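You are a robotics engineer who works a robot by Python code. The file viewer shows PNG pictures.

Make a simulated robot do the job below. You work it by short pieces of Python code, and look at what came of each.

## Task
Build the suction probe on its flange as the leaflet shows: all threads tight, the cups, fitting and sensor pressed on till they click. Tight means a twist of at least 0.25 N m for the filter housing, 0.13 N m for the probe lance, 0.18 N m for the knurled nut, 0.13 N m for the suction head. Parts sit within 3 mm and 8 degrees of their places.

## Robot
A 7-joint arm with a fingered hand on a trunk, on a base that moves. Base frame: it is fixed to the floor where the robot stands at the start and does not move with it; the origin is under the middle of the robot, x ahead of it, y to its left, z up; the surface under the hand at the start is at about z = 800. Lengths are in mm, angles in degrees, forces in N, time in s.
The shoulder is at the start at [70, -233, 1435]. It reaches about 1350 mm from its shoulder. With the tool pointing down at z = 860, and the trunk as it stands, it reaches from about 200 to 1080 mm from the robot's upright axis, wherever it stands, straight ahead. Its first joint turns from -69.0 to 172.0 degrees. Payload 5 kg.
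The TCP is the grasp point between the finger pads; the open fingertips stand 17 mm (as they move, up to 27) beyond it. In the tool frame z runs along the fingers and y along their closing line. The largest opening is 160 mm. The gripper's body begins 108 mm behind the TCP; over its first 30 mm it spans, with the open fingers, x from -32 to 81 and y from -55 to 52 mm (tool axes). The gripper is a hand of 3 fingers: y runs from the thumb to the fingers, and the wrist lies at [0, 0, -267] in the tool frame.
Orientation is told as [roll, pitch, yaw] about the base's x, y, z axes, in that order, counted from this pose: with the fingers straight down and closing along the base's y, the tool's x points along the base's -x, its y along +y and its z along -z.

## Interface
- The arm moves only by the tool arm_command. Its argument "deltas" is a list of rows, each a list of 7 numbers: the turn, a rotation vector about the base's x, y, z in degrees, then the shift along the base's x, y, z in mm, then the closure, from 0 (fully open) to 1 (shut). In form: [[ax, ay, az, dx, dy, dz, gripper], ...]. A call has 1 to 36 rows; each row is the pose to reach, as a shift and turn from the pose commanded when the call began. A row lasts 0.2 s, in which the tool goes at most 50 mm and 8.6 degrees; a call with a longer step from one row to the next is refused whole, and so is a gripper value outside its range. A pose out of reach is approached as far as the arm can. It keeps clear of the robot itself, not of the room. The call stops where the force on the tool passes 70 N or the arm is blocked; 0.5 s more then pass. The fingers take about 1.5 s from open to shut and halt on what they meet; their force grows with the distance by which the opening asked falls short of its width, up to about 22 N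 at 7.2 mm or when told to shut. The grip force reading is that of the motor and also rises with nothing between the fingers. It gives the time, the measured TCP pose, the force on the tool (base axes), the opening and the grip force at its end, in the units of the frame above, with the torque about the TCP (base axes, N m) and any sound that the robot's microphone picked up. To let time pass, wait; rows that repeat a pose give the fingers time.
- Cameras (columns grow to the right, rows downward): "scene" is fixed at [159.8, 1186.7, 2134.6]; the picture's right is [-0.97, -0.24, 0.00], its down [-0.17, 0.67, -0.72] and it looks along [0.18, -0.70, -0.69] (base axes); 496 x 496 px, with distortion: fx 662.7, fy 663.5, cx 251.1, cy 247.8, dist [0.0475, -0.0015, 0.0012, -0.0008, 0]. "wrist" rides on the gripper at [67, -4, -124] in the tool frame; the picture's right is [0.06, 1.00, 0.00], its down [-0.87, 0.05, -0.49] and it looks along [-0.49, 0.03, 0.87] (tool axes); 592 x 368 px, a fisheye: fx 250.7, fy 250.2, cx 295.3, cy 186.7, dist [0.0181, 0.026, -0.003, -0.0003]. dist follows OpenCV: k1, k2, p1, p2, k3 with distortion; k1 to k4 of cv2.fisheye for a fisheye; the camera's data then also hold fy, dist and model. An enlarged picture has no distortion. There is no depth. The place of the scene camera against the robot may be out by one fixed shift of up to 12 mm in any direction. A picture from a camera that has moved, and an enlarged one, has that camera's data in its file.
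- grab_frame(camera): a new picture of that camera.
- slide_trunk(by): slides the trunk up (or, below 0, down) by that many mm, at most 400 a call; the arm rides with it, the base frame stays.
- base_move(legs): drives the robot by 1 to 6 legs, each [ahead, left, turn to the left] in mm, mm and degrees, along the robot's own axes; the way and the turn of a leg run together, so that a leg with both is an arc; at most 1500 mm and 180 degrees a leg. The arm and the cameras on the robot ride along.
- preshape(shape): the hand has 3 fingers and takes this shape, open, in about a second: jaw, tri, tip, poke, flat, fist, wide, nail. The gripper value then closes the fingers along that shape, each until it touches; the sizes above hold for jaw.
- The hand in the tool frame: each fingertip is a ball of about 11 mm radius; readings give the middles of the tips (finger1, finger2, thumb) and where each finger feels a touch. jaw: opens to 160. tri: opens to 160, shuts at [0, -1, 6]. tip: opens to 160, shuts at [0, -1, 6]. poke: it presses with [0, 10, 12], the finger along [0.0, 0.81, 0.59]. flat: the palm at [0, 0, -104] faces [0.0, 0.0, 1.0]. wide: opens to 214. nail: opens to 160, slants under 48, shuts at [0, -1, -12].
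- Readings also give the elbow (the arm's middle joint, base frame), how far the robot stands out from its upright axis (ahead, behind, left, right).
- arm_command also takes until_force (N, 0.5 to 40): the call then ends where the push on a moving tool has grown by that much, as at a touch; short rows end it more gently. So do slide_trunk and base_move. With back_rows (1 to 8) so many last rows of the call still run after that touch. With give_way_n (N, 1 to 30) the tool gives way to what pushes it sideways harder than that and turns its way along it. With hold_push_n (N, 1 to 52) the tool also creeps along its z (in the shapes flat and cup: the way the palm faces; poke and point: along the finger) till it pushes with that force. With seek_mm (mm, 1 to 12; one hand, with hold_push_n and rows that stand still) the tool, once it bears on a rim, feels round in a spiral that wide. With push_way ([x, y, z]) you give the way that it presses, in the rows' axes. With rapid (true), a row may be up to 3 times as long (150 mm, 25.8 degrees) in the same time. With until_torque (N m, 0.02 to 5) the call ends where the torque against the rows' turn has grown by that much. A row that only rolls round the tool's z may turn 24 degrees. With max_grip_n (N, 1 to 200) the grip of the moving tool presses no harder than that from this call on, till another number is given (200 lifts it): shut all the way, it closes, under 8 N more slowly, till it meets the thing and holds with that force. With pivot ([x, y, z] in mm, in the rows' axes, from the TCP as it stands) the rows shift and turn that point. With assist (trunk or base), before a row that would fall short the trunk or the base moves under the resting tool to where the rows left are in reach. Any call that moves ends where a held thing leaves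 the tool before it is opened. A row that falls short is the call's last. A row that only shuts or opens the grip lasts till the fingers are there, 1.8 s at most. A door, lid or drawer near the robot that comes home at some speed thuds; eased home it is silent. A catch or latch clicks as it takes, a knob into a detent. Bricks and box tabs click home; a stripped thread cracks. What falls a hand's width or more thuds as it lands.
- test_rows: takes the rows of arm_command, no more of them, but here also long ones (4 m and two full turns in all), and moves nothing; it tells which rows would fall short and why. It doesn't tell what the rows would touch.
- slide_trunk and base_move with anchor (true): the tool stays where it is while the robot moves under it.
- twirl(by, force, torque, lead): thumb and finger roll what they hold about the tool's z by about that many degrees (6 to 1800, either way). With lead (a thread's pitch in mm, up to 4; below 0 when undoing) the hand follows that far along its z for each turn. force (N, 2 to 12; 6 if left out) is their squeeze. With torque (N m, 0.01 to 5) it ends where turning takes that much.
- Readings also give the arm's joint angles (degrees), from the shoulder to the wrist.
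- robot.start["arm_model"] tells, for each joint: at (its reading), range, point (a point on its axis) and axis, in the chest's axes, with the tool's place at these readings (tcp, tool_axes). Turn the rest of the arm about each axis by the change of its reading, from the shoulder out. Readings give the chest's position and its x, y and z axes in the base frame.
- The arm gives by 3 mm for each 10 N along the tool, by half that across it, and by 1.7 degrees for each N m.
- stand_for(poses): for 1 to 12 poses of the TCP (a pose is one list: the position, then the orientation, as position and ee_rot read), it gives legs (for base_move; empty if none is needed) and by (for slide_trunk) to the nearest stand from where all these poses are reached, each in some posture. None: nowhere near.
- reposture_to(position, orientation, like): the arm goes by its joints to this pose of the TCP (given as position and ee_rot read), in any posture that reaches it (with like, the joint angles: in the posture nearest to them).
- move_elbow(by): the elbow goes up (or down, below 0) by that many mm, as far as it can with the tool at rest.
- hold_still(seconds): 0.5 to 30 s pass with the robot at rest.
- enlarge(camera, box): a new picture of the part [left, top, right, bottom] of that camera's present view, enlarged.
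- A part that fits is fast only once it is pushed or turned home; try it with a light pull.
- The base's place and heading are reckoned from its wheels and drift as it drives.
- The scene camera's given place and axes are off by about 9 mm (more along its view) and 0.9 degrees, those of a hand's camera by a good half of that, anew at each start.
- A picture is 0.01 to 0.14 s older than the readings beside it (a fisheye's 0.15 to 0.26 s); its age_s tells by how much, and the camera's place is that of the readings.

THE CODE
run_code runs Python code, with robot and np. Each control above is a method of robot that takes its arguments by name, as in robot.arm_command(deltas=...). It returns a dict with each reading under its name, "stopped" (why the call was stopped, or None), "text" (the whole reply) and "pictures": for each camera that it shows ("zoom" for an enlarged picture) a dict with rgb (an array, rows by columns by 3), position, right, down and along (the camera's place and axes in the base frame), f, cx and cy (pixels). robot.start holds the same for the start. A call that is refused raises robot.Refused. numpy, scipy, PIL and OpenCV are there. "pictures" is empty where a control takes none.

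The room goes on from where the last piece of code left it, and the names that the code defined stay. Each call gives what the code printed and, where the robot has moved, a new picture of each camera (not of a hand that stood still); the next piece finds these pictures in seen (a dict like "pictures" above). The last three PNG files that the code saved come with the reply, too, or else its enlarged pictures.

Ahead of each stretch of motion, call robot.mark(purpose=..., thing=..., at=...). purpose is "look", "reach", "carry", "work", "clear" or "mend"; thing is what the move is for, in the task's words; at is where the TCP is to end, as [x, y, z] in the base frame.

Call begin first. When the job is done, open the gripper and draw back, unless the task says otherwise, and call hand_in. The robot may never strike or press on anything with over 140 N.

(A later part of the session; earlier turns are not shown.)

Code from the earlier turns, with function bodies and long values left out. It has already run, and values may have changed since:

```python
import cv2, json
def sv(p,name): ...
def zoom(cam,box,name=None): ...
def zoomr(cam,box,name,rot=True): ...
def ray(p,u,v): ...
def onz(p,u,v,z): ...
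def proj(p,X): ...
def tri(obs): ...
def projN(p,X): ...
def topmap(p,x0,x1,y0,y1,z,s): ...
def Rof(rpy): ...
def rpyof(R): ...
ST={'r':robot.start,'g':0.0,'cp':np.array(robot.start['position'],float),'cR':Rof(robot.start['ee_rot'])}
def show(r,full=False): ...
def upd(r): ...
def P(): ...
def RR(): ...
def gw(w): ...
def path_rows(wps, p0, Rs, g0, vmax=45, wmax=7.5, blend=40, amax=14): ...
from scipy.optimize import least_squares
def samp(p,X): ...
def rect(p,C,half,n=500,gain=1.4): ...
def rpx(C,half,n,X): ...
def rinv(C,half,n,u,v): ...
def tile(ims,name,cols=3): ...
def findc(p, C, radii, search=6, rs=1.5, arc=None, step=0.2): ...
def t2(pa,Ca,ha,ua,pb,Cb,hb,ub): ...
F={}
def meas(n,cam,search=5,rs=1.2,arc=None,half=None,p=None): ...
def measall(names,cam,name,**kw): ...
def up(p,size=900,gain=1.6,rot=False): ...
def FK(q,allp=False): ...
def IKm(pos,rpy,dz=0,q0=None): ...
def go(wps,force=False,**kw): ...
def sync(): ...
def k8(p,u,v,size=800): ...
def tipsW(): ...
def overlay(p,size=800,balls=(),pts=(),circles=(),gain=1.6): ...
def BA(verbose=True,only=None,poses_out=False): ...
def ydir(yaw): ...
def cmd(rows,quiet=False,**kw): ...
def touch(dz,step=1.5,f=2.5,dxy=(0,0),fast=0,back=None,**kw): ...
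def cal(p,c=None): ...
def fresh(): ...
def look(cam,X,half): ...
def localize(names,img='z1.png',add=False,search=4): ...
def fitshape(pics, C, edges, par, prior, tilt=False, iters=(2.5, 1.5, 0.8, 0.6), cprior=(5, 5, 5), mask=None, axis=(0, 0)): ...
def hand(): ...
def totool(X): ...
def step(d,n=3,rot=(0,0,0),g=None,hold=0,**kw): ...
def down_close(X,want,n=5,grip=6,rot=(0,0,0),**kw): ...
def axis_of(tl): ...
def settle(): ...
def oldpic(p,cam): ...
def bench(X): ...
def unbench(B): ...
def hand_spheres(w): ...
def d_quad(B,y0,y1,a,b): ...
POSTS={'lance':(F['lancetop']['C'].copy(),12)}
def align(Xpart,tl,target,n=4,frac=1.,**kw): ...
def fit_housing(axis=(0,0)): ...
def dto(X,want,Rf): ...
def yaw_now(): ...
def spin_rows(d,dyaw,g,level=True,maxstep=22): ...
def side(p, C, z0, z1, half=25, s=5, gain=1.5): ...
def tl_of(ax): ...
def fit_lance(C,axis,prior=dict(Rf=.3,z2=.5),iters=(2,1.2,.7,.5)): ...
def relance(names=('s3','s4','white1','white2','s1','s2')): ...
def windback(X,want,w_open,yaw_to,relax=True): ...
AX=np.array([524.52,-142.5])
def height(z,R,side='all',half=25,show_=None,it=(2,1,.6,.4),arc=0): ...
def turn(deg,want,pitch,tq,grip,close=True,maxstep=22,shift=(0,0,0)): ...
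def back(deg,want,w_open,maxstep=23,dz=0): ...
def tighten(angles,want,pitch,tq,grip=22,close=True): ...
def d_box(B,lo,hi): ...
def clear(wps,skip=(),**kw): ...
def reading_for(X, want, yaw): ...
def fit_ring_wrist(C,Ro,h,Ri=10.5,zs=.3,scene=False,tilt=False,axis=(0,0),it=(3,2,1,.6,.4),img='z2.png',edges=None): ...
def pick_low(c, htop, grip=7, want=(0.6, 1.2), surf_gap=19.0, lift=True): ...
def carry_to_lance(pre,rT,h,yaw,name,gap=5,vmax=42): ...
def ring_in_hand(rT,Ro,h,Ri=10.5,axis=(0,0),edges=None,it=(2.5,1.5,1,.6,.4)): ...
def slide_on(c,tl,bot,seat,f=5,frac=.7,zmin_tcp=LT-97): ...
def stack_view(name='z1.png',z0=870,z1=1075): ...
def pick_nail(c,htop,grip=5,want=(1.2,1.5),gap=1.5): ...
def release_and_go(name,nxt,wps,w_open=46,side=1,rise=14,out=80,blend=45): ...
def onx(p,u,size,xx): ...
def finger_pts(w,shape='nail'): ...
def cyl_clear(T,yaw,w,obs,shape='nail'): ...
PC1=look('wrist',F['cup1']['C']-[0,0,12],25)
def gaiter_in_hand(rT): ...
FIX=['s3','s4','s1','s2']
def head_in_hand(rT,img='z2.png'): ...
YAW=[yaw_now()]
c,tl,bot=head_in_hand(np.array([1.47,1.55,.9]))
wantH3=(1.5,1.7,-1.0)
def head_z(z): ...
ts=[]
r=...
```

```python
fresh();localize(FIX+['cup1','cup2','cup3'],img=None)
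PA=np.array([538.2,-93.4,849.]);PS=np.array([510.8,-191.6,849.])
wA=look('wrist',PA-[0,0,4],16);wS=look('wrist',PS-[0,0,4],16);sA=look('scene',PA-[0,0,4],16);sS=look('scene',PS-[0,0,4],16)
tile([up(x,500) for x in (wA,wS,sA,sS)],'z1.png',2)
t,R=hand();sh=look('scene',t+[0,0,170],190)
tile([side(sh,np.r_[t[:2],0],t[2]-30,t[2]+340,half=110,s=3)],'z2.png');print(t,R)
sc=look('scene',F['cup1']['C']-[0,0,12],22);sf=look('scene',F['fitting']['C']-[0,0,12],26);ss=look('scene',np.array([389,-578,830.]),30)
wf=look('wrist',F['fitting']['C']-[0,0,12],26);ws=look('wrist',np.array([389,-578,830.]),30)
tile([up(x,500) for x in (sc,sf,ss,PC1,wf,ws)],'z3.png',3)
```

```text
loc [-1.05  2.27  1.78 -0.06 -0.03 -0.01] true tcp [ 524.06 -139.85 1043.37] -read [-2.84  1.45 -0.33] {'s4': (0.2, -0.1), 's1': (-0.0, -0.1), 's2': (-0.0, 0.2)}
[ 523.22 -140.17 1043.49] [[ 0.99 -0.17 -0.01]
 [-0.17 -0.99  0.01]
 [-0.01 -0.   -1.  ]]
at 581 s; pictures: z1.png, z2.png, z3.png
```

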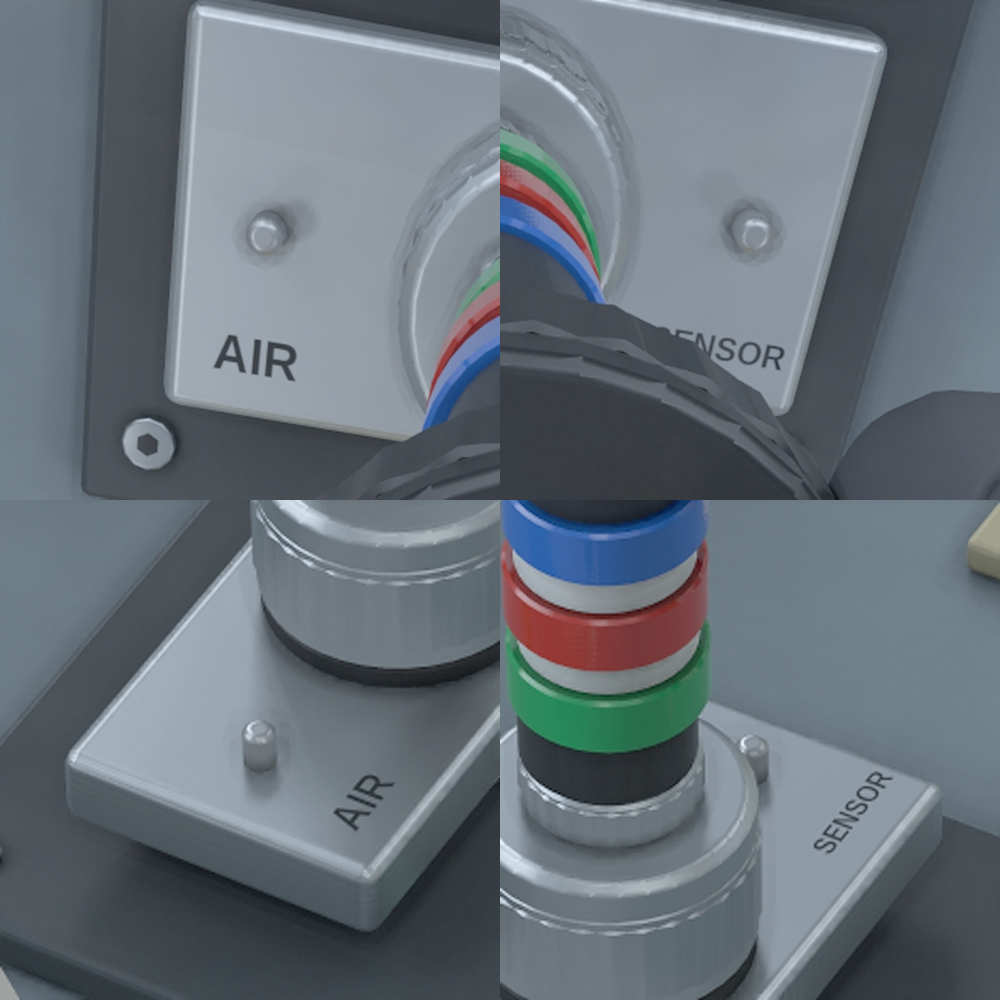

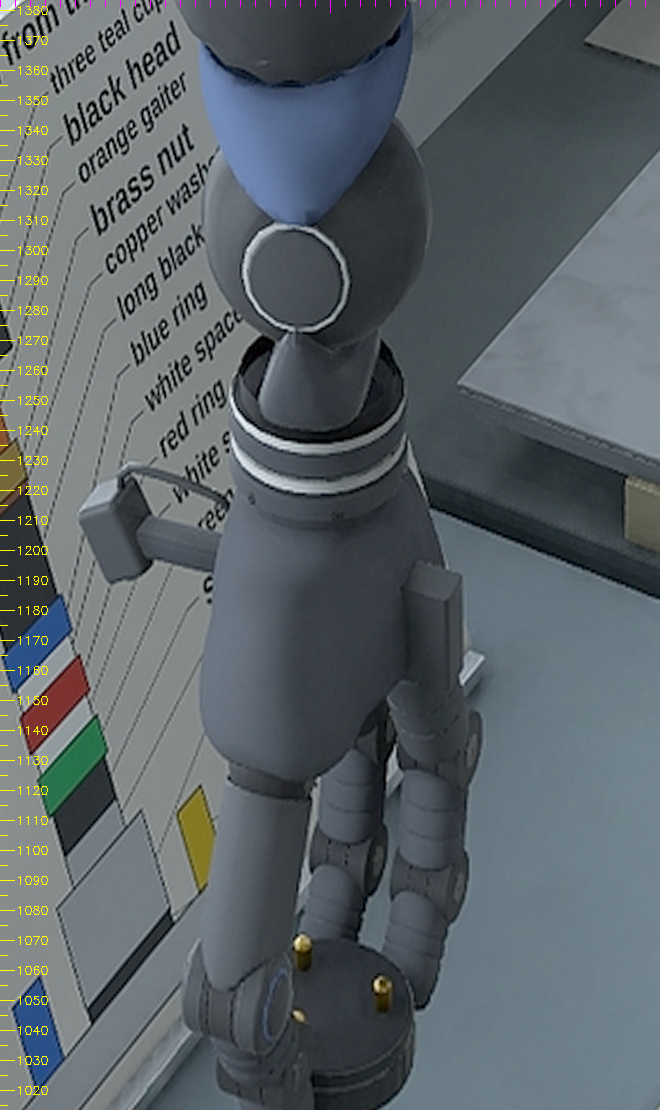

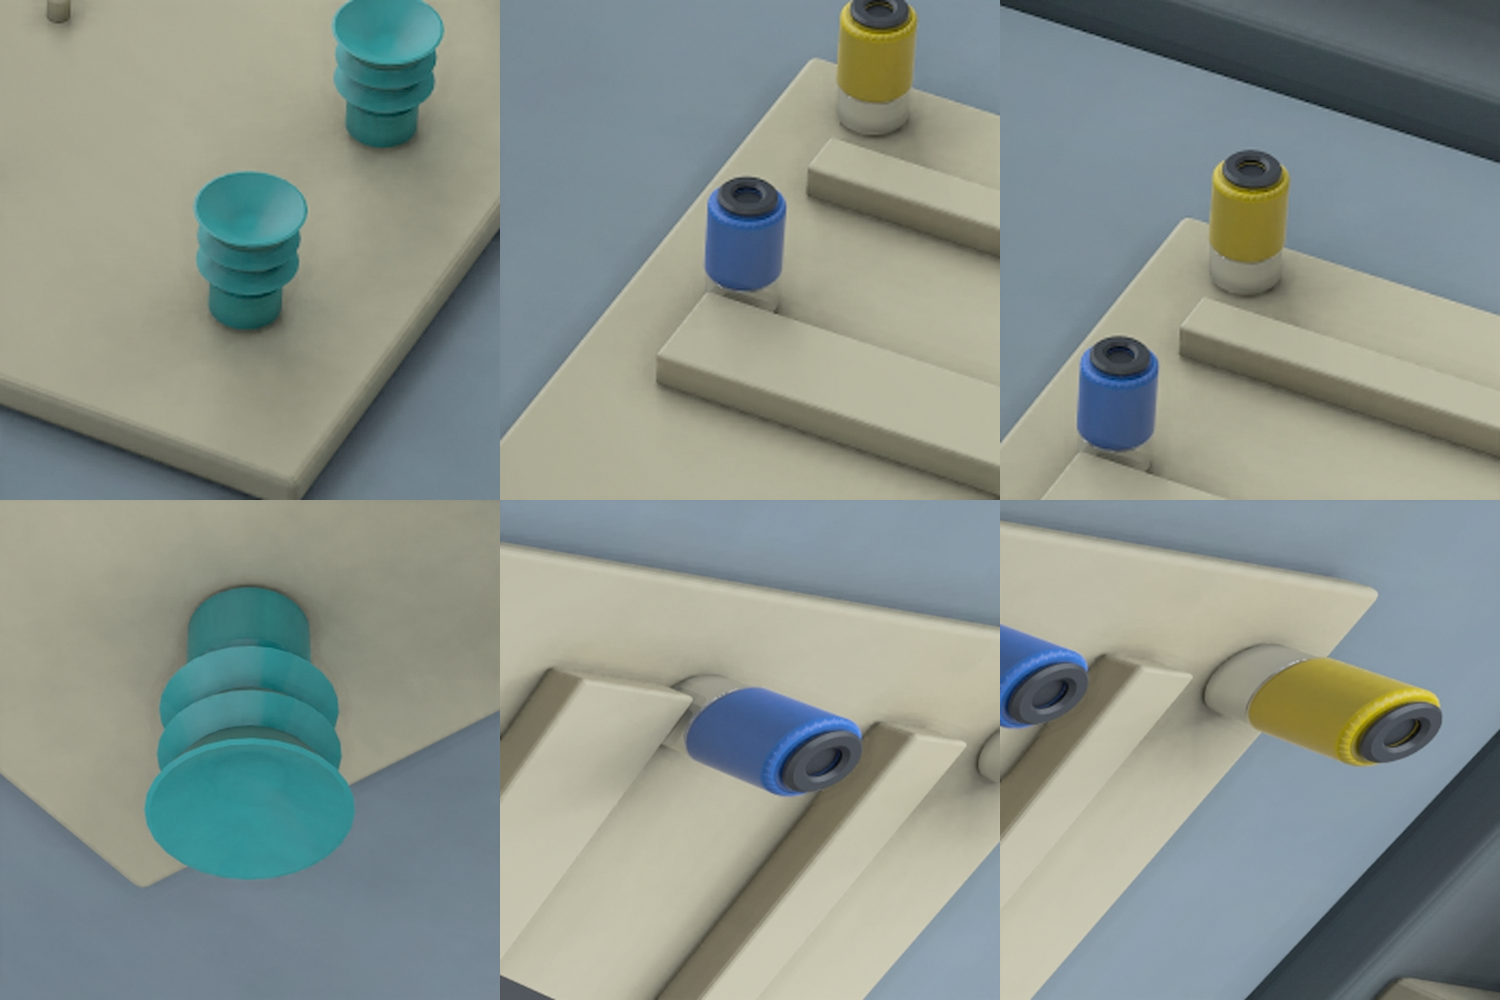

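```python
XA,e=tri([k8(wA,264,236,500),k8(sA,259,226,500)]);print('AIR top',XA,e,bench(XA))
XS,e=tri([k8(wS,254,233,500),k8(sS,253,240,500)]);print('SENSOR top',XS,e,bench(XS),(XA+XS)/2,np.linalg.norm(XA-XS)/2)
print('AIR base',onz(*k8(sA,260,260,500),840.3))
# fitting / sensor: cap top ring + body
FE=[(lambda d:d['Rc'],lambda d:-.6,'far',70),(lambda d:d['R'],lambda d:(-d['a']-1,-d['b']+1),'line'),(lambda d:d['R'],lambda d:-d['b'],'near',70)]
for nm,wp,sp,uw,us in [('fitting',wf,sf,(322,262),(247,194)),('sensor',ws,ss,(401,229),(251,167))]:
    X,e=tri([k8(wp,*uw,500),k8(sp,*us,500)]);print(nm,X,e,bench(X))
    c_,_,d_,vs=fitshape([wp,sp],X,FE,dict(Rc=6.2,R=8.2,a=3,b=19),dict(Rc=.4,R=.5,a=.1,b=2),cprior=(1,1,1),iters=(1.5,1,.6,.4))
    F[nm+'2']=dict(C=c_,**d_);tile([cv2.resize(x,(600,600),interpolation=cv2.INTER_AREA) for x in vs],'z1.png' if nm=='fitting' else 'z2.png')
CE=[(lambda d:d['R'],lambda d:0,'all'),(lambda d:d['R1'],lambda d:-d['z1'],'near',75),(lambda d:d['R1'],lambda d:-d['z2'],'near',75),(lambda d:d['Rs'],lambda d:-d['h'],'near',75)]
c_,_,dc,vs=fitshape([sc,PC1],F['cup1']['C'],CE,dict(R=10.66,R1=9.8,z1=8.5,z2=14,Rs=7,h=25.3),dict(R=.2,R1=.5,z1=2,z2=2,Rs=.5,h=1),cprior=(1,1,1),iters=(2,1.5,1,.6,.4))
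tile([cv2.resize(x,(600,600),interpolation=cv2.INTER_AREA) for x in vs],'z3.png')
```

```text
AIR top [538.03 -94.76 848.32] [array([0.4, 0.8]), array([-0.6,  0.1])] [543.69  53.42 848.32]
SENSOR top [ 511.19 -190.59  848.43] [array([1.7, 2.9]), array([-2.3,  0.9])] [543.61 -46.1  848.43] [ 524.61 -142.68  848.37] 49.75963133167998
AIR base [537.86 -94.46 840.3 ]
fitting [ 408.31 -525.89  837.73] [array([2.2, 0.6]), array([-0.3,  1.2])] [ 534.69 -396.71  837.73]
fit C [ 408.23 -526.22  838.17] tilt [-0.  0.] {'Rc': 6.01, 'R': 7.87, 'a': 3.0, 'b': 18.83} med 0.03 n 243
sensor [ 393.41 -595.85  836.66] [array([3.6, 0.6]), array([-0.2,  1.8])] [ 539.15 -468.1   836.66]
fit C [ 393.15 -595.    838.2 ] tilt [-0. -0.] {'Rc': 5.94, 'R': 7.84, 'a': 3.0, 'b': 19.01} med 0.04 n 244
fit C [ 388.74 -307.7   835.22] tilt [-0. -0.] {'R': 10.66, 'R1': 9.69, 'z1': 6.99, 'z2': 12.98, 'Rs': 6.94, 'h': 24.26} med 0.03 n 405
at 581 s; pictures: z1.png, z2.png, z3.png
```

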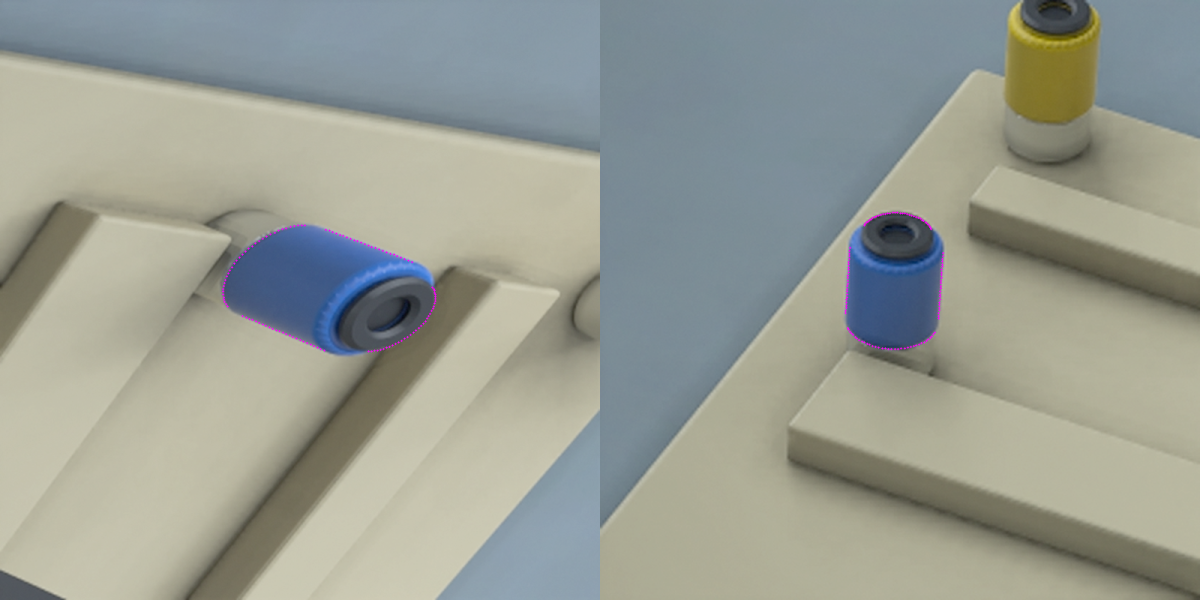

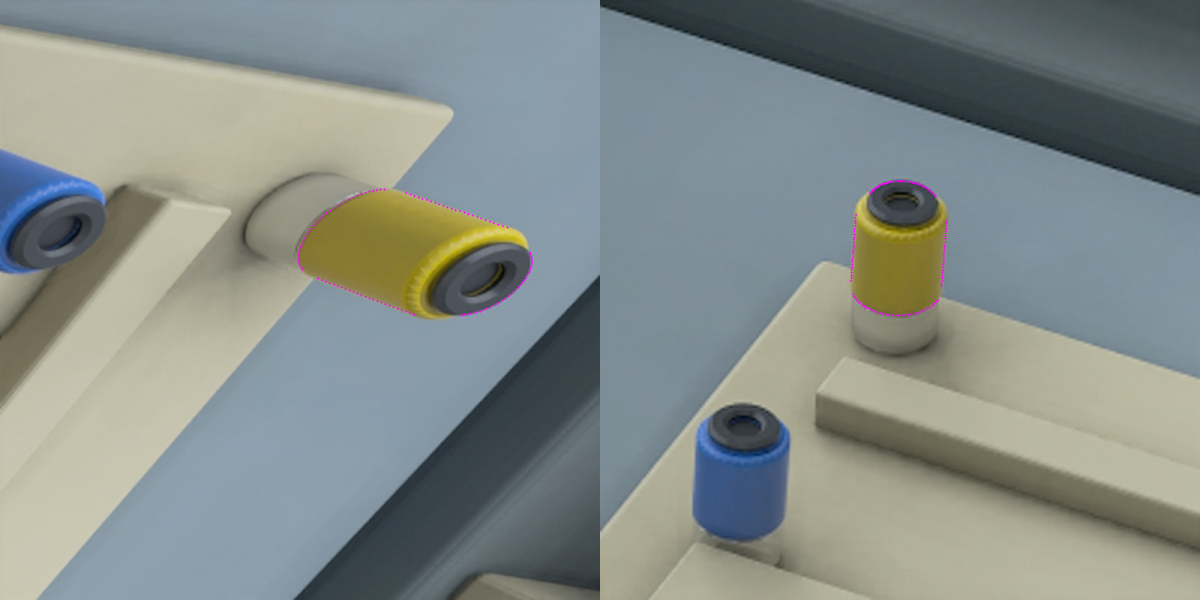

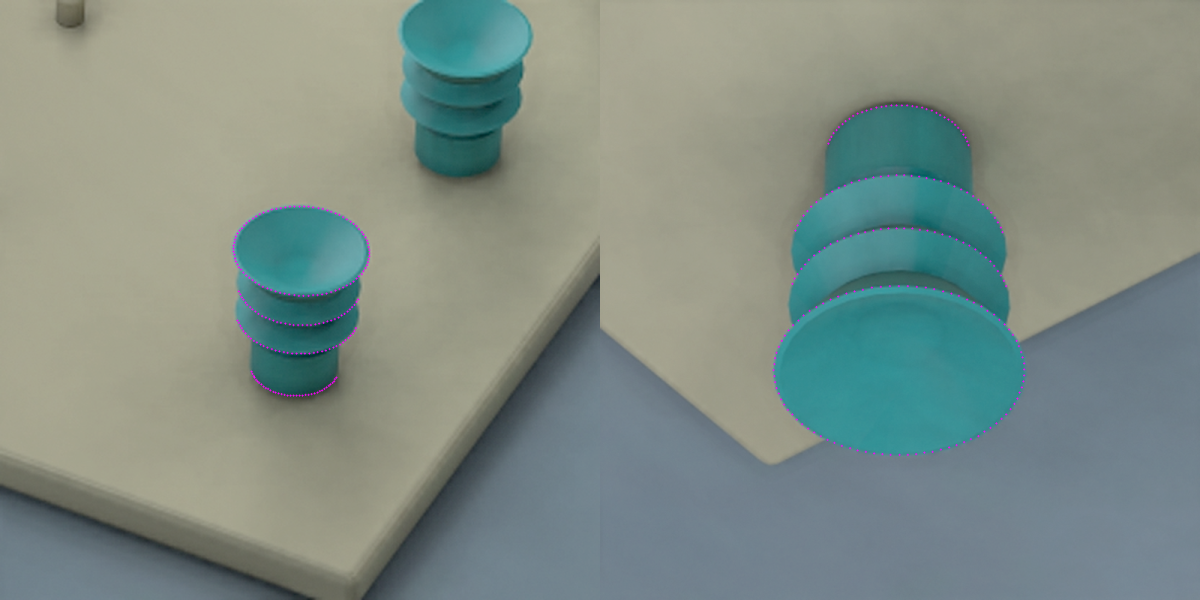

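```python
a=look('wrist',np.r_[AX,1048],42);tile([up(a,800)],'z1.png')
def pin_blobs(p):
    im=np.asarray(p['rgb']).astype(float);m=((im[...,0]-im[...,2]>45)&(im[...,1]-im[...,2]>30)&(im[...,1]>.68*im[...,0])).astype(np.uint8)
    n,lab,st,ce=cv2.connectedComponentsWithStats(m);return [ce[i] for i in range(1,n) if st[i,4]>80]
for u in pin_blobs(a):
    X=onz(a,*u,1053.3);print(u,X,np.hypot(*(X[:2]-AX)),np.degrees(np.arctan2(*(X[:2]-AX)[::-1])))
```

```text
[391.67 206.64] [ 537.81 -156.26 1053.3 ] 19.13393260552062 -45.999474700946294
[178.18 274.39] [ 530.41 -125.17 1053.3 ] 18.30133636758037 71.21058422687737
[336.71 396.63] [ 506.39 -146.39 1053.3 ] 18.538575669713026 -167.87918701714878
[249.46 545.94] [ 475.67 -128.77 1053.3 ] 50.74304270126838 164.3053548275627
[104.34 560.51] [ 474.68 -102.52 1053.3 ] 63.89773326444815 141.26515803464684
at 581 s; pictures: z1.png
```

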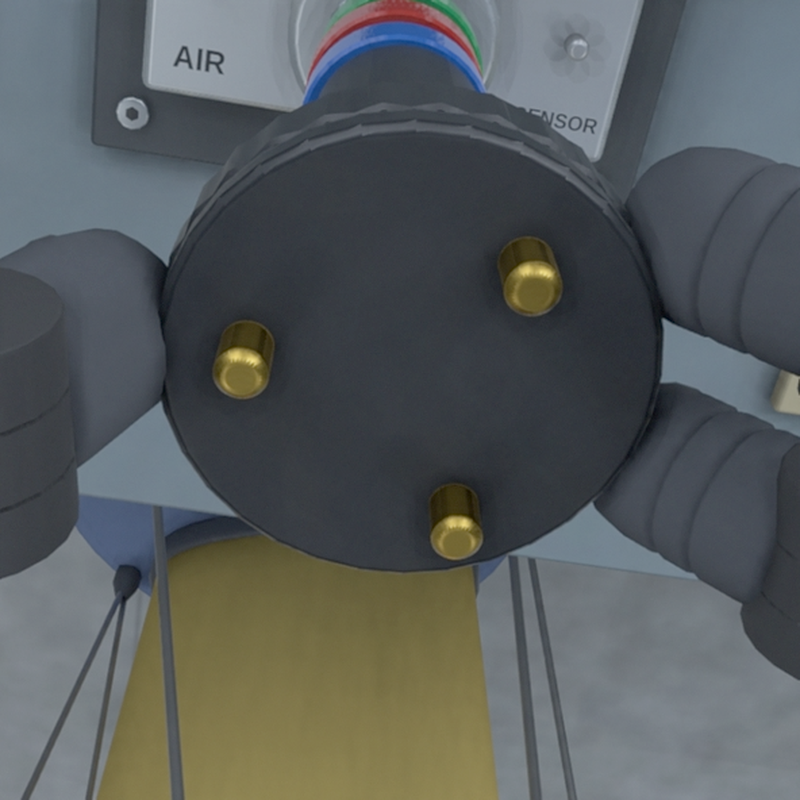

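```python
POSTS['head']=(np.r_[AX,1054.5],29.)
C1=F['cup1']['C'].copy()
robot.mark(purpose='clear',thing='suction head',at=[float(x) for x in P()+[0,0,45]])
r=cmd([[0,0,0,0,0,0,gw(68)]],quiet=True);print(r['ft_torque'])
T=reading_for(C1,(1.,1.5,27),78)
p=P();wp=[(p+[0,0,50],[0,0,yaw_now()],None),(np.array([440,-255,1075.]),[0,0,125],gw(50)),(T+[6,8,60],[0,0,78],gw(30)),(T,[0,0,78],None)]
robot.mark(purpose='reach',thing='teal cup',at=[float(x) for x in T])
assert clear(wp,blend=30,skip=('tray',))>0
r=go(wp,blend=30,hold=2,quiet=True);print(r['position'],r['ee_rot'],r['joint angles'],r['stopped'],r['fingertips']);fresh()
localize(['cup1','cup2','cup3','s3','s4','fitting'],img=None);stack_view('z3.png',870,1085)
CP=dict(R=10.66,R1=9.69,z1=7.0,z2=13.0,Rs=6.94,h=24.3);CS=dict(R=.02,R1=.02,z1=.05,z2=.05,Rs=.02,h=.1)
a=look('wrist',C1-[0,0,10],24)
c,tl,_,vs=fitshape([a],C1,CE,CP,CS,cprior=(3,3,1),iters=(1.5,1,.6,.4));print(totool(c));tile(vs,'z1.png')
sh=look('scene',np.r_[AX,1046],42);tile([up(sh,800)],'z2.png')
```

```text
[0.03, 0.0, 0.0]
clearance {'L1': 110, 'L1s': 182, 'L2': 224, 'wall': 276, 'plate': 279, 'flange': 114, 'lance': 24, 'head': 4}
Traceback (most recent call last):
  File "code158", line 9, in <module>
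    r=go(wp,blend=30,hold=2,quiet=True);print(r['position'],r['ee_rot'],r['joint angles'],r['stopped'],r['fingertips']);fresh()
  File "code17", line 9, in go
    if 'every row is in reach' not in t['text'] and not force: raise RuntimeError(t['text'])
                                                               ^^^^^^^^^^^^^^^^^^^^^^^^^^^^^
RuntimeError: would fall short: row 7, 8, 9, 10, 11 (row 7: joint 3, 4 at its end (1 is at the shoulder); short by 11.0 mm and 3.0 degrees; another posture of the arm reaches the last pose; with assist the robot looks for a place from which the rows are in reach)
fingertips at the last pose, as now bent (base frame): [[346.0, -314.0, 856.0], [352.0, -285.0, 856.0], [437.0, -318.0, 857.0]]
at 583 s; pictures: scene, wrist
```

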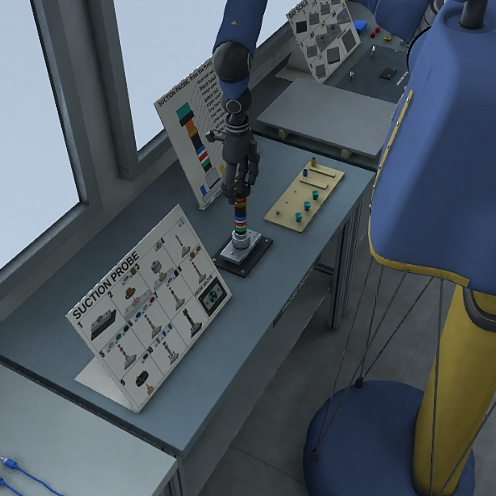

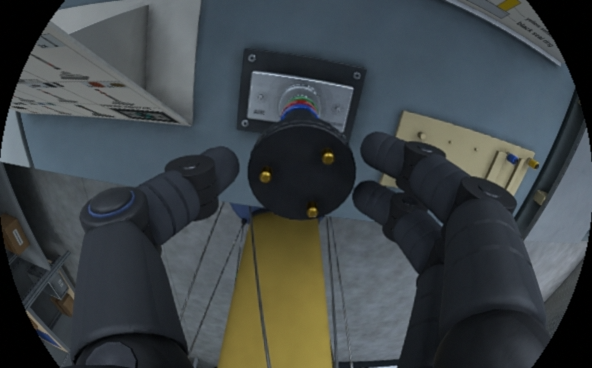

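```python
def trypath(wp,blend=30,skip=('tray',),vmax=45):
    m=clear(wp,blend=blend,skip=skip);rows,_,_,_=path_rows(wp,ST['cp'],ST['cR'],ST['g'],vmax=vmax,blend=blend,amax=14)
    t=robot.test_rows(deltas=rows);print(len(rows),t['text'].split('\n')[0]);return 'every row is in reach' in t['text'],m
p=P()
for mid in ([(np.array([520,-270,1085.]),[0,0,140],gw(50)),(np.array([470,-305,960.]),[0,0,100],gw(36))],
            [(np.array([545,-280,1085.]),[0,0,140],gw(50)),(np.array([490,-320,950.]),[0,0,100],gw(36))]):
    wp=[(p+[0,0,50],[0,0,yaw_now()],None)]+mid+[(T+[10,0,35],[0,0,78],gw(30)),(T,[0,0,78],None)]
    ok,m=trypath(wp)
    if ok: break
```

```text
clearance {'L1': 110, 'L1s': 182, 'L2': 197, 'wall': 257, 'plate': 279, 'flange': 114, 'lance': 24, 'head': 4}
17 every row is in reach
at 583 s; pictures: scene, wrist
```

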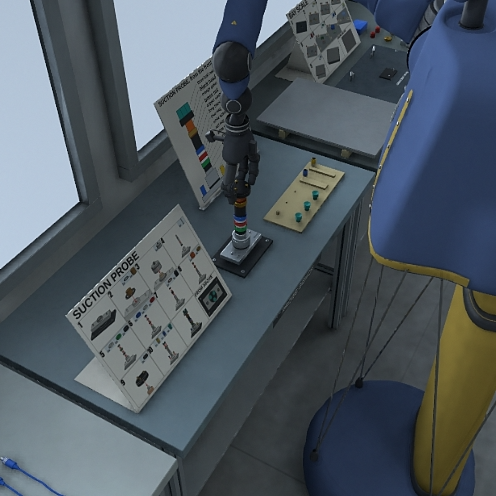

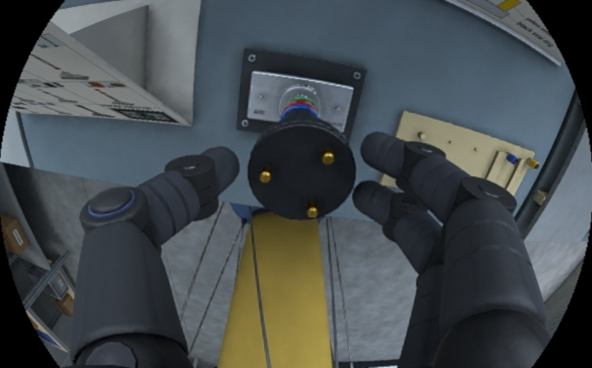

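```python
robot.mark(purpose='reach',thing='teal cup',at=[float(x) for x in T])
r=go(wp,blend=30,hold=2,quiet=True);print(r['position'],r['ee_rot'],r['joint angles'],r['stopped'],r['fingertips']);fresh()
localize(['cup1','cup2','cup3','s3','s4'],img=None);stack_view('z3.png',870,1085)
CP=dict(R=10.66,R1=9.69,z1=7.0,z2=13.0,Rs=6.94,h=24.3);CS=dict(R=.02,R1=.02,z1=.05,z2=.05,Rs=.02,h=.1)
a=look('wrist',C1-[0,0,10],24)
c,tl,_,vs=fitshape([a],C1,CE,CP,CS,cprior=(3,3,1),iters=(1.5,1,.6,.4));print(totool(c));tile(vs,'z1.png')
sh=look('scene',np.r_[AX,1046],42);tile([up(sh,800)],'z2.png')
```

```text
[390.0, -308.4, 862.1] [-0.1, 0.3, 77.9] [81.1, 58.6, -123.8, 136.3, -62.5, -32.5, -6.7] None [[15.0, 25.0, 7.2], [-15.1, 25.7, 5.5], [0.1, -26.3, 4.6]]
loc [ 0.29  3.98  1.35  0.01 -0.01  0.04] true tcp [ 390.33 -304.3   862.86] -read [0.33 4.1  0.76] {'cup1': (-0.0, -0.3), 'cup2': (0.1, -0.0), 's3': (-0.1, 0.2)}
fit C [ 388.73 -307.92  835.43] tilt [ 0. -0.] {'R': 10.66, 'R1': 9.69, 'z1': 7.0, 'z2': 13.0, 'Rs': 6.94, 'h': 24.29} med 0.02 n 172
[ 2.55  0.6  27.35]
at 587 s; pictures: scene, wrist, z3.png, z1.png, z2.png
```

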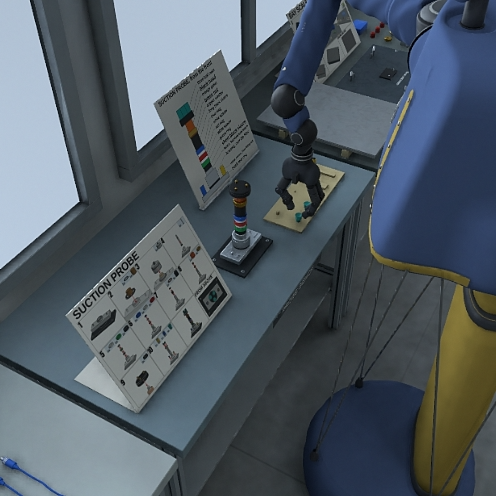

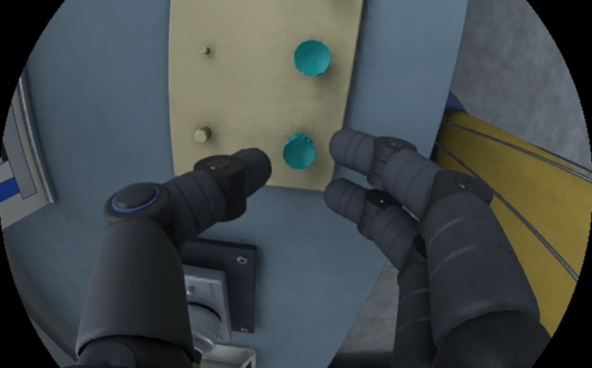

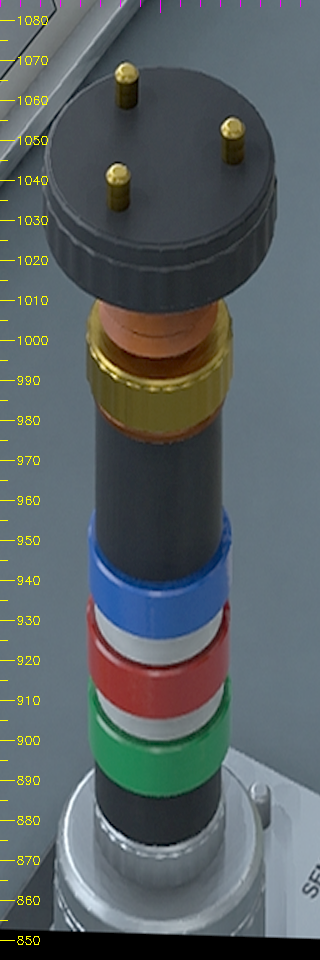

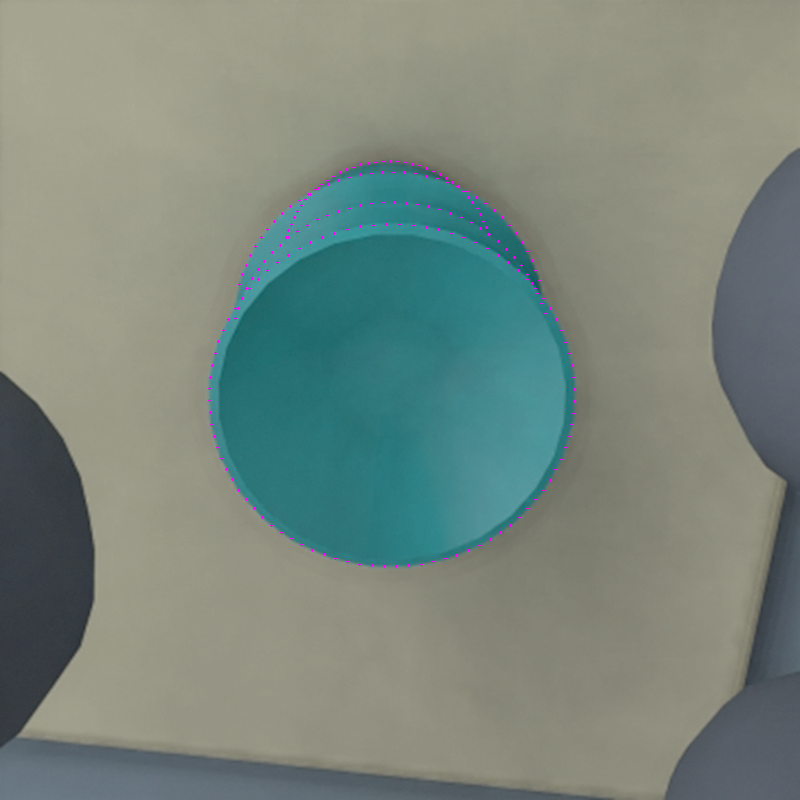

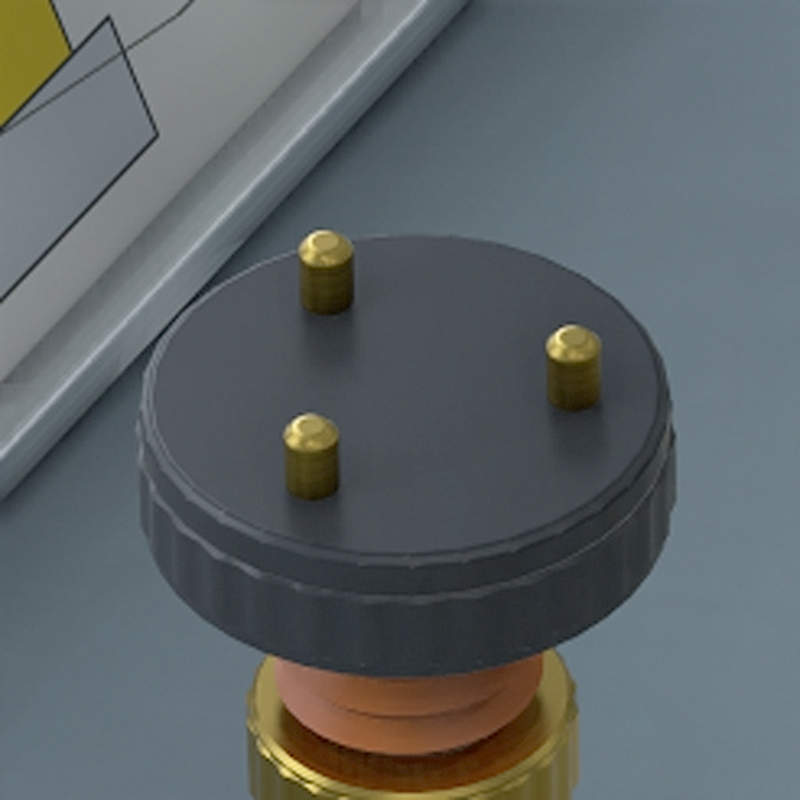

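```python
U=[(325,242),(311,425),(573,336)]
def fpin(x):
    out=[]
    for i,u in enumerate(U):
        an=np.radians(x[1]+120*i);X=np.r_[AX[0]+x[3]+x[0]*np.cos(an),AX[1]+x[0]*np.sin(an),x[2]];q=k8(sh,*u)
        out+=list(proj(sh,X)-np.array(q[1:]))
    return out
s_=least_squares(fpin,[18.6,-47.5,1054.3,0]);print(s_.x,np.round(s_.fun,1))
PIN=[np.r_[AX[0]+s_.x[3]+s_.x[0]*np.cos(np.radians(s_.x[1]+120*i)),AX[1]+s_.x[0]*np.sin(np.radians(s_.x[1]+120*i)),s_.x[2]] for i in range(3)];print(PIN)
print('head face',height(1046.3,27.6,'all',half=45))
robot.mark(purpose='reach',thing='teal cup',at=[float(x) for x in P()-[0,0,25]])
r=down_close(c,(1.2,2.5,1.5),n=5,grip=8,quiet=True);print(r['position'],r['grip_width'],r['grasp_force'],r.get('touch'),r['wrist_force'],r['stopped'])
r=upd(robot.hold_still(seconds=.7));fresh();print(r['grip_width'],r['grasp_force'],r.get('touch'),r['fingertips'],r.get('mean force'))
t,R=hand();a=look('wrist',c-[0,0,10],24)
CEH=[(lambda d:d['R'],lambda d:0,'all'),(lambda d:d['R1'],lambda d:-d['z1'],'near',45),(lambda d:d['R1'],lambda d:-d['z2'],'near',45),(lambda d:d['Rs'],lambda d:-d['h'],'near',35)]
c,tl,_,vs=fitshape([a],t+R@np.array([1.2,2.5,1.5]),CEH,CP,CS,cprior=(3,3,3),iters=(2,1.2,1,.6,.4),tilt=True);rT=totool(c);print(rT);tile(vs,'z1.png')
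```

```text
[  18.42  -47.97 1054.67    0.11] [-0.  -0.4  0.2  0.1 -0.2  0.2]
[array([ 536.96, -156.18, 1054.67]), array([ 530.32, -124.98, 1054.67]), array([ 506.62, -146.34, 1054.67])]
head face 1046.86
d [  1.53  -1.79 -25.85]
[393.8, -311.0, 835.4] 9.4 6.1 [[7.7, 6.7, 6.8], [-8.6, 8.9, 5.8], [-1.6, -8.1, 3.5]] [-0.9, -0.4, 0.5] None
9.3 6.3 [[8.8, 8.0, 6.1], [-8.9, 9.0, 6.4], [-0.8, -7.8, 3.6]] [[15.0, 12.4, 6.8], [-15.3, 15.0, 5.6], [0.1, -17.4, 4.8]] [-0.03, 0.05, 0.05]
fit C [ 392.57 -310.7   835.56] tilt [0.67 1.26] {'R': 10.66, 'R1': 9.69, 'z1': 7.0, 'z2': 13.0, 'Rs': 6.94, 'h': 24.3} med 0.02 n 111
[1.17 2.73 0.5 ]
at 590 s; pictures: scene, wrist, z1.png
```

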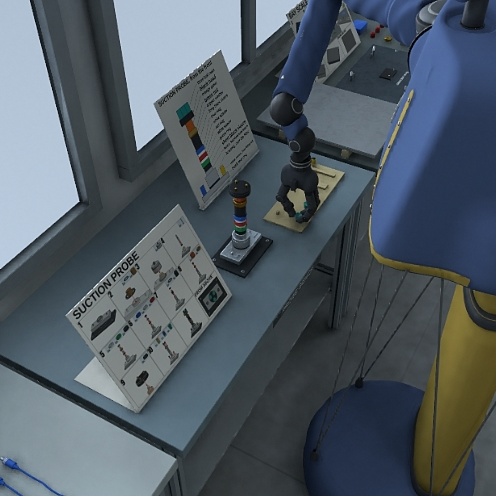

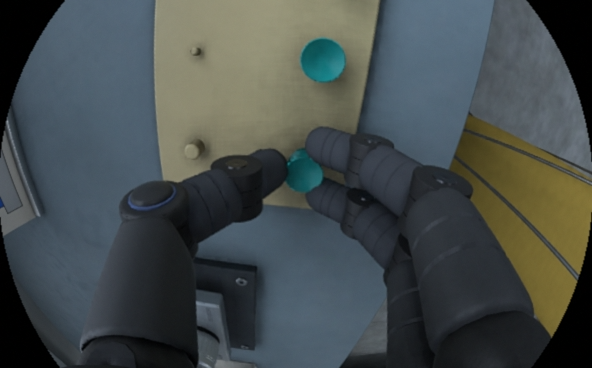

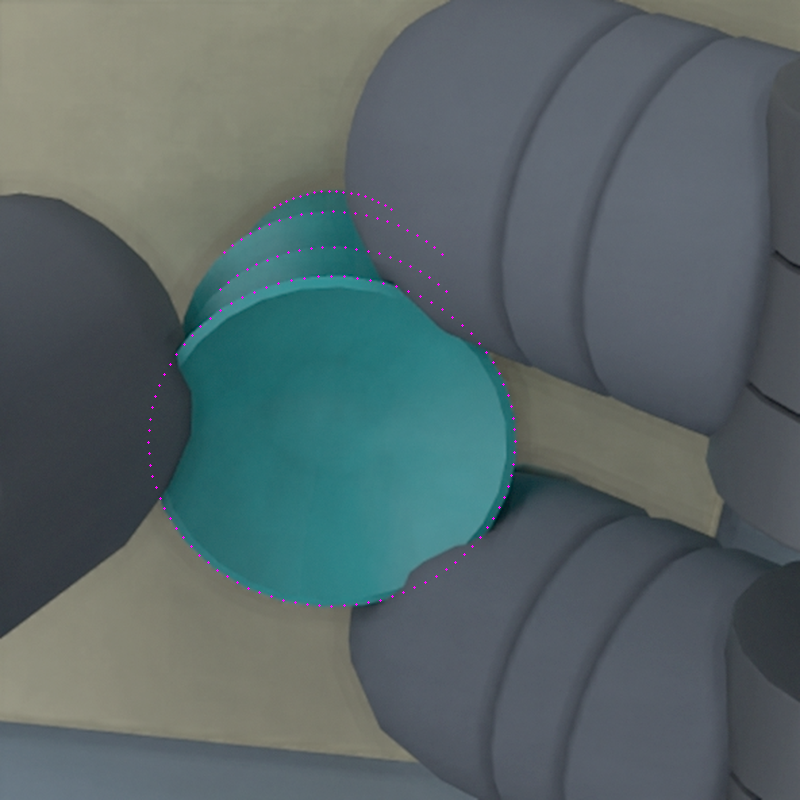

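```python
CH=25.0
def carry_cup(rT,pin,yaw,y0,name='teal cup',gap=4,via=None,vmax=42):
    T=reading_for(pin+[0,0,gap+CH],rT,yaw);p=P()
    robot.mark(purpose='carry',thing=name,at=[float(x) for x in T]);sync()
    r=cmd([[0,0,0,0,0,z,1.] for z in (3,9,17)],quiet=True);print(r['position'],r['grip_width'],r['wrist_force'],r.get('touch'),r['stopped'])
    p=P()
    wp=[(p+[4,0,35],[0,0,y0],None)]+(via or [(np.array([490,-305,985.]),[0,0,y0],None),(np.array([530,-250,1112.]),[0,0,yaw],None)])+[(T+[0,0,32],[0,0,yaw],None),(T,[0,0,yaw],None)]
    ok,m=trypath(wp,blend=45,vmax=vmax)
    assert ok
    r=go(wp,blend=45,hold=1,vmax=vmax,quiet=True);print(r['position'],r['grip_width'],r['grasp_force'],r.get('touch'),r['stopped']);settle()
def cup_in_hand(rT,pin,scene=True):
    localize(FIX,img=None);t,R=hand();C=t+R@rT
    pics=[look('wrist',C-[0,0,18],40)]+([look('scene',C-[0,0,18],36)] if scene else [])
    c,tl,_,vs=fitshape(pics,C,CEH,CP,CS,cprior=(3,3,3),iters=(1.5,1.2,1,.6,.4),tilt=True)
    for v,p in zip(vs,pics):
        for X in PIN:
            u=(proj(p,X)+.5)*800/p['rgb'].shape[0]-.5;cv2.drawMarker(v,(int(u[0]),int(u[1])),(255,0,0),cv2.MARKER_CROSS,12,1)
    tile([cv2.resize(x,(700,700),interpolation=cv2.INTER_AREA) for x in vs],'z2.png')
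    bot=c-axis_of(tl)*CH;print('tool',totool(c),'bottom',bot,'off',pin[:2]-bot[:2]);return c,tl,bot
carry_cup(rT,PIN[0],78,78)
c,tl,bot=cup_in_hand(rT,PIN[0])
```

```text
[393.4, -310.4, 851.8] 9.3 [-0.2, 0.8, -0.2] [[8.8, 8.7, 6.3], [-8.9, 8.9, 5.6], [-1.4, -7.4, 4.2]] None
clearance {'L1': 158, 'L1s': 237, 'L2': 201, 'wall': 283, 'plate': 280, 'flange': 111, 'lance': 25, 'head': 11}
13 every row is in reach
[540.9, -158.9, 1084.3] 9.2 7.9 [[7.6, 8.4, 5.8], [-9.6, 8.4, 5.3], [-1.7, -6.7, 4.3]] None
loc [ 0.59  3.13  2.32 -0.07  0.02  0.03] true tcp [ 540.17 -155.75 1083.68] -read [-0.03  4.05 -0.42] {'s3': (-0.0, -0.0), 's4': (0.1, -0.2), 's1': (-0.0, 0.1)}
fit C [ 536.32 -156.89 1083.56] tilt [-0.81 -0.17] {'R': 10.65, 'R1': 9.69, 'z1': 7.0, 'z2': 13.0, 'Rs': 6.94, 'h': 24.31} med 0.07 n 227
tool [0.48 2.94 1.02] bottom [ 536.4  -157.24 1058.57] off [0.57 1.06]
at 594 s; pictures: scene, wrist, z2.png
```

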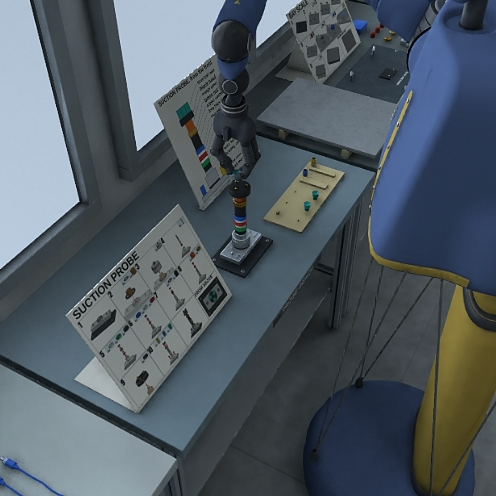

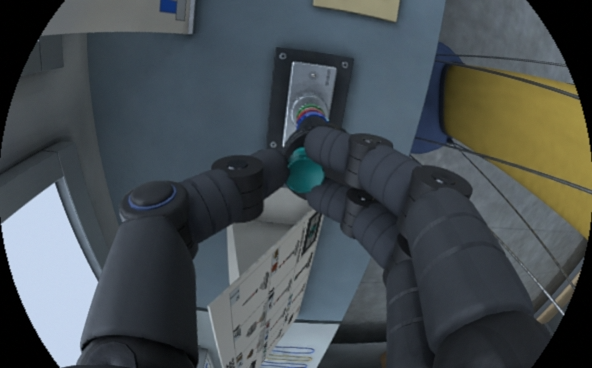

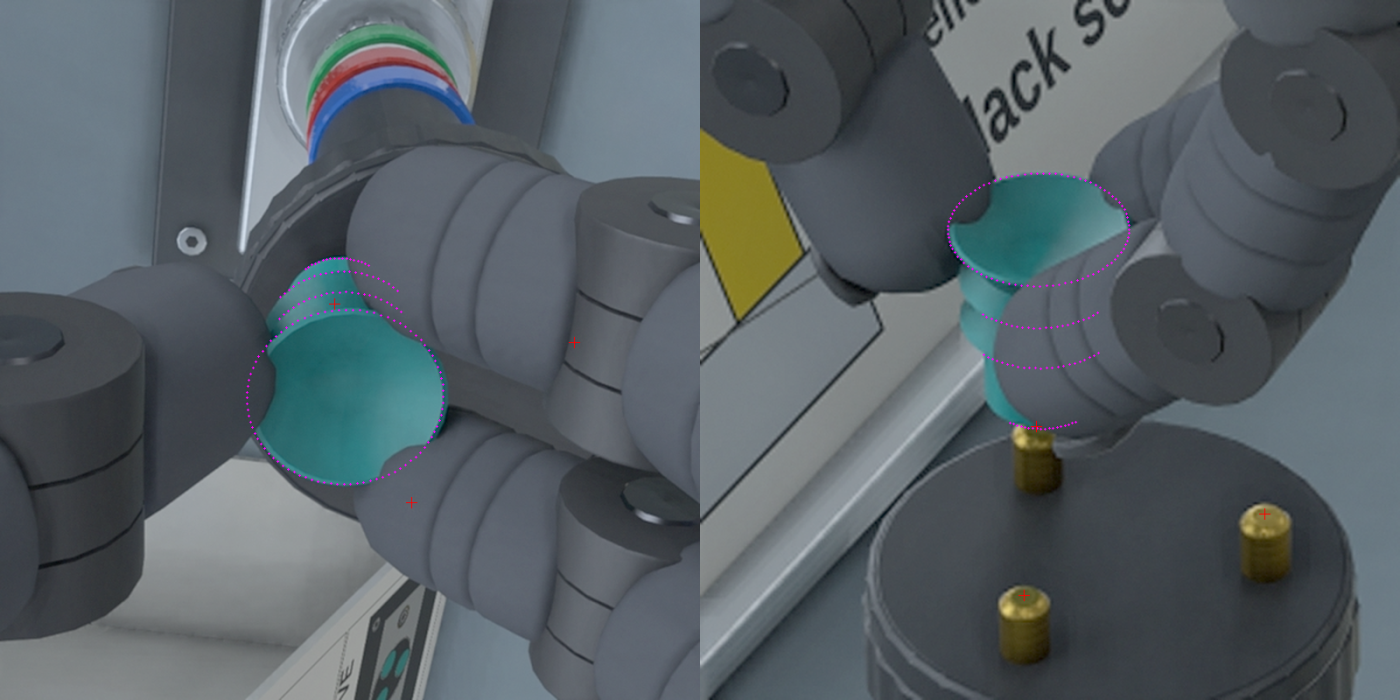

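```python
d=(PIN[0][:2]-bot[:2])*.9
zs=[.3,1.5]+list(np.arange(2.7,14,1.2))
r=cmd([[0,0,0,*d,-z,1.] for z in zs],until_force=3,quiet=True);print(r['text'])
settle();c,tl,bot=cup_in_hand(np.array([.5,2.9,1.]),PIN[0])
```

```text
time: 596.6
position: [542.0, -158.9, 1079.2]
ee_rot: [0.0, 0.3, 78.0]
wrist_force: [-0.6, -1.6, 0.6]
ft_torque: [-0.02, 0.03, 0.03]
grip_width: 9.6
grasp_force: 8.5
shape: tip
fingertips: [[15.4, 11.8, 5.5], [-15.3, 15.0, 5.6], [0.2, -16.8, 3.7]]
touch: [[8.2, 8.2, 6.7], [-8.4, 8.9, 4.9], [-1.2, -6.9, 4.0]]
joint angles: [107.5, 37.6, -116.6, 133.5, -69.7, -0.6, 14.7]
elbow: [522.5, -549.7, 1595.3]
joints allow a turn about the tool's z of: [160.0, -180.0]
trunk travel left (down, up): [-860.0, 80.0]
robot x, y, heading: [-2.9, -5.0, -0.1]
stands out: [617.0, 280.0, 280.0, 649.0]
chest position: [5.5, -6.4, 1467.8]
chest axes: [[1.0, 0.0, -0.0041], [0.0, 1.0, 0.0038], [0.0041, -0.0038, 1.0]]
stopped in row 9: the force on the tool changed by as much as was asked; the commanded pose now lies on the row's line, as far along as the tool got
loc [ 1.27  3.11  1.41 -0.07  0.07 -0.04] true tcp [ 541.11 -155.16 1079.56] -read [-0.89  3.74  0.36] {'s3': (-0.2, 0.2), 's4': (0.0, -0.3), 's1': (0.2, -0.1)}
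fit C [ 537.88 -154.94 1077.76] tilt [-1.96  0.57] {'R': 10.65, 'R1': 9.69, 'z1': 6.99, 'z2': 13.0, 'Rs': 6.94, 'h': 24.32} med 0.08 n 233
tool [0.49 2.95 0.6 ] bottom [ 537.63 -155.79 1052.77] off [-0.67 -0.39]
at 597 s; pictures: scene, wrist, z2.png
```

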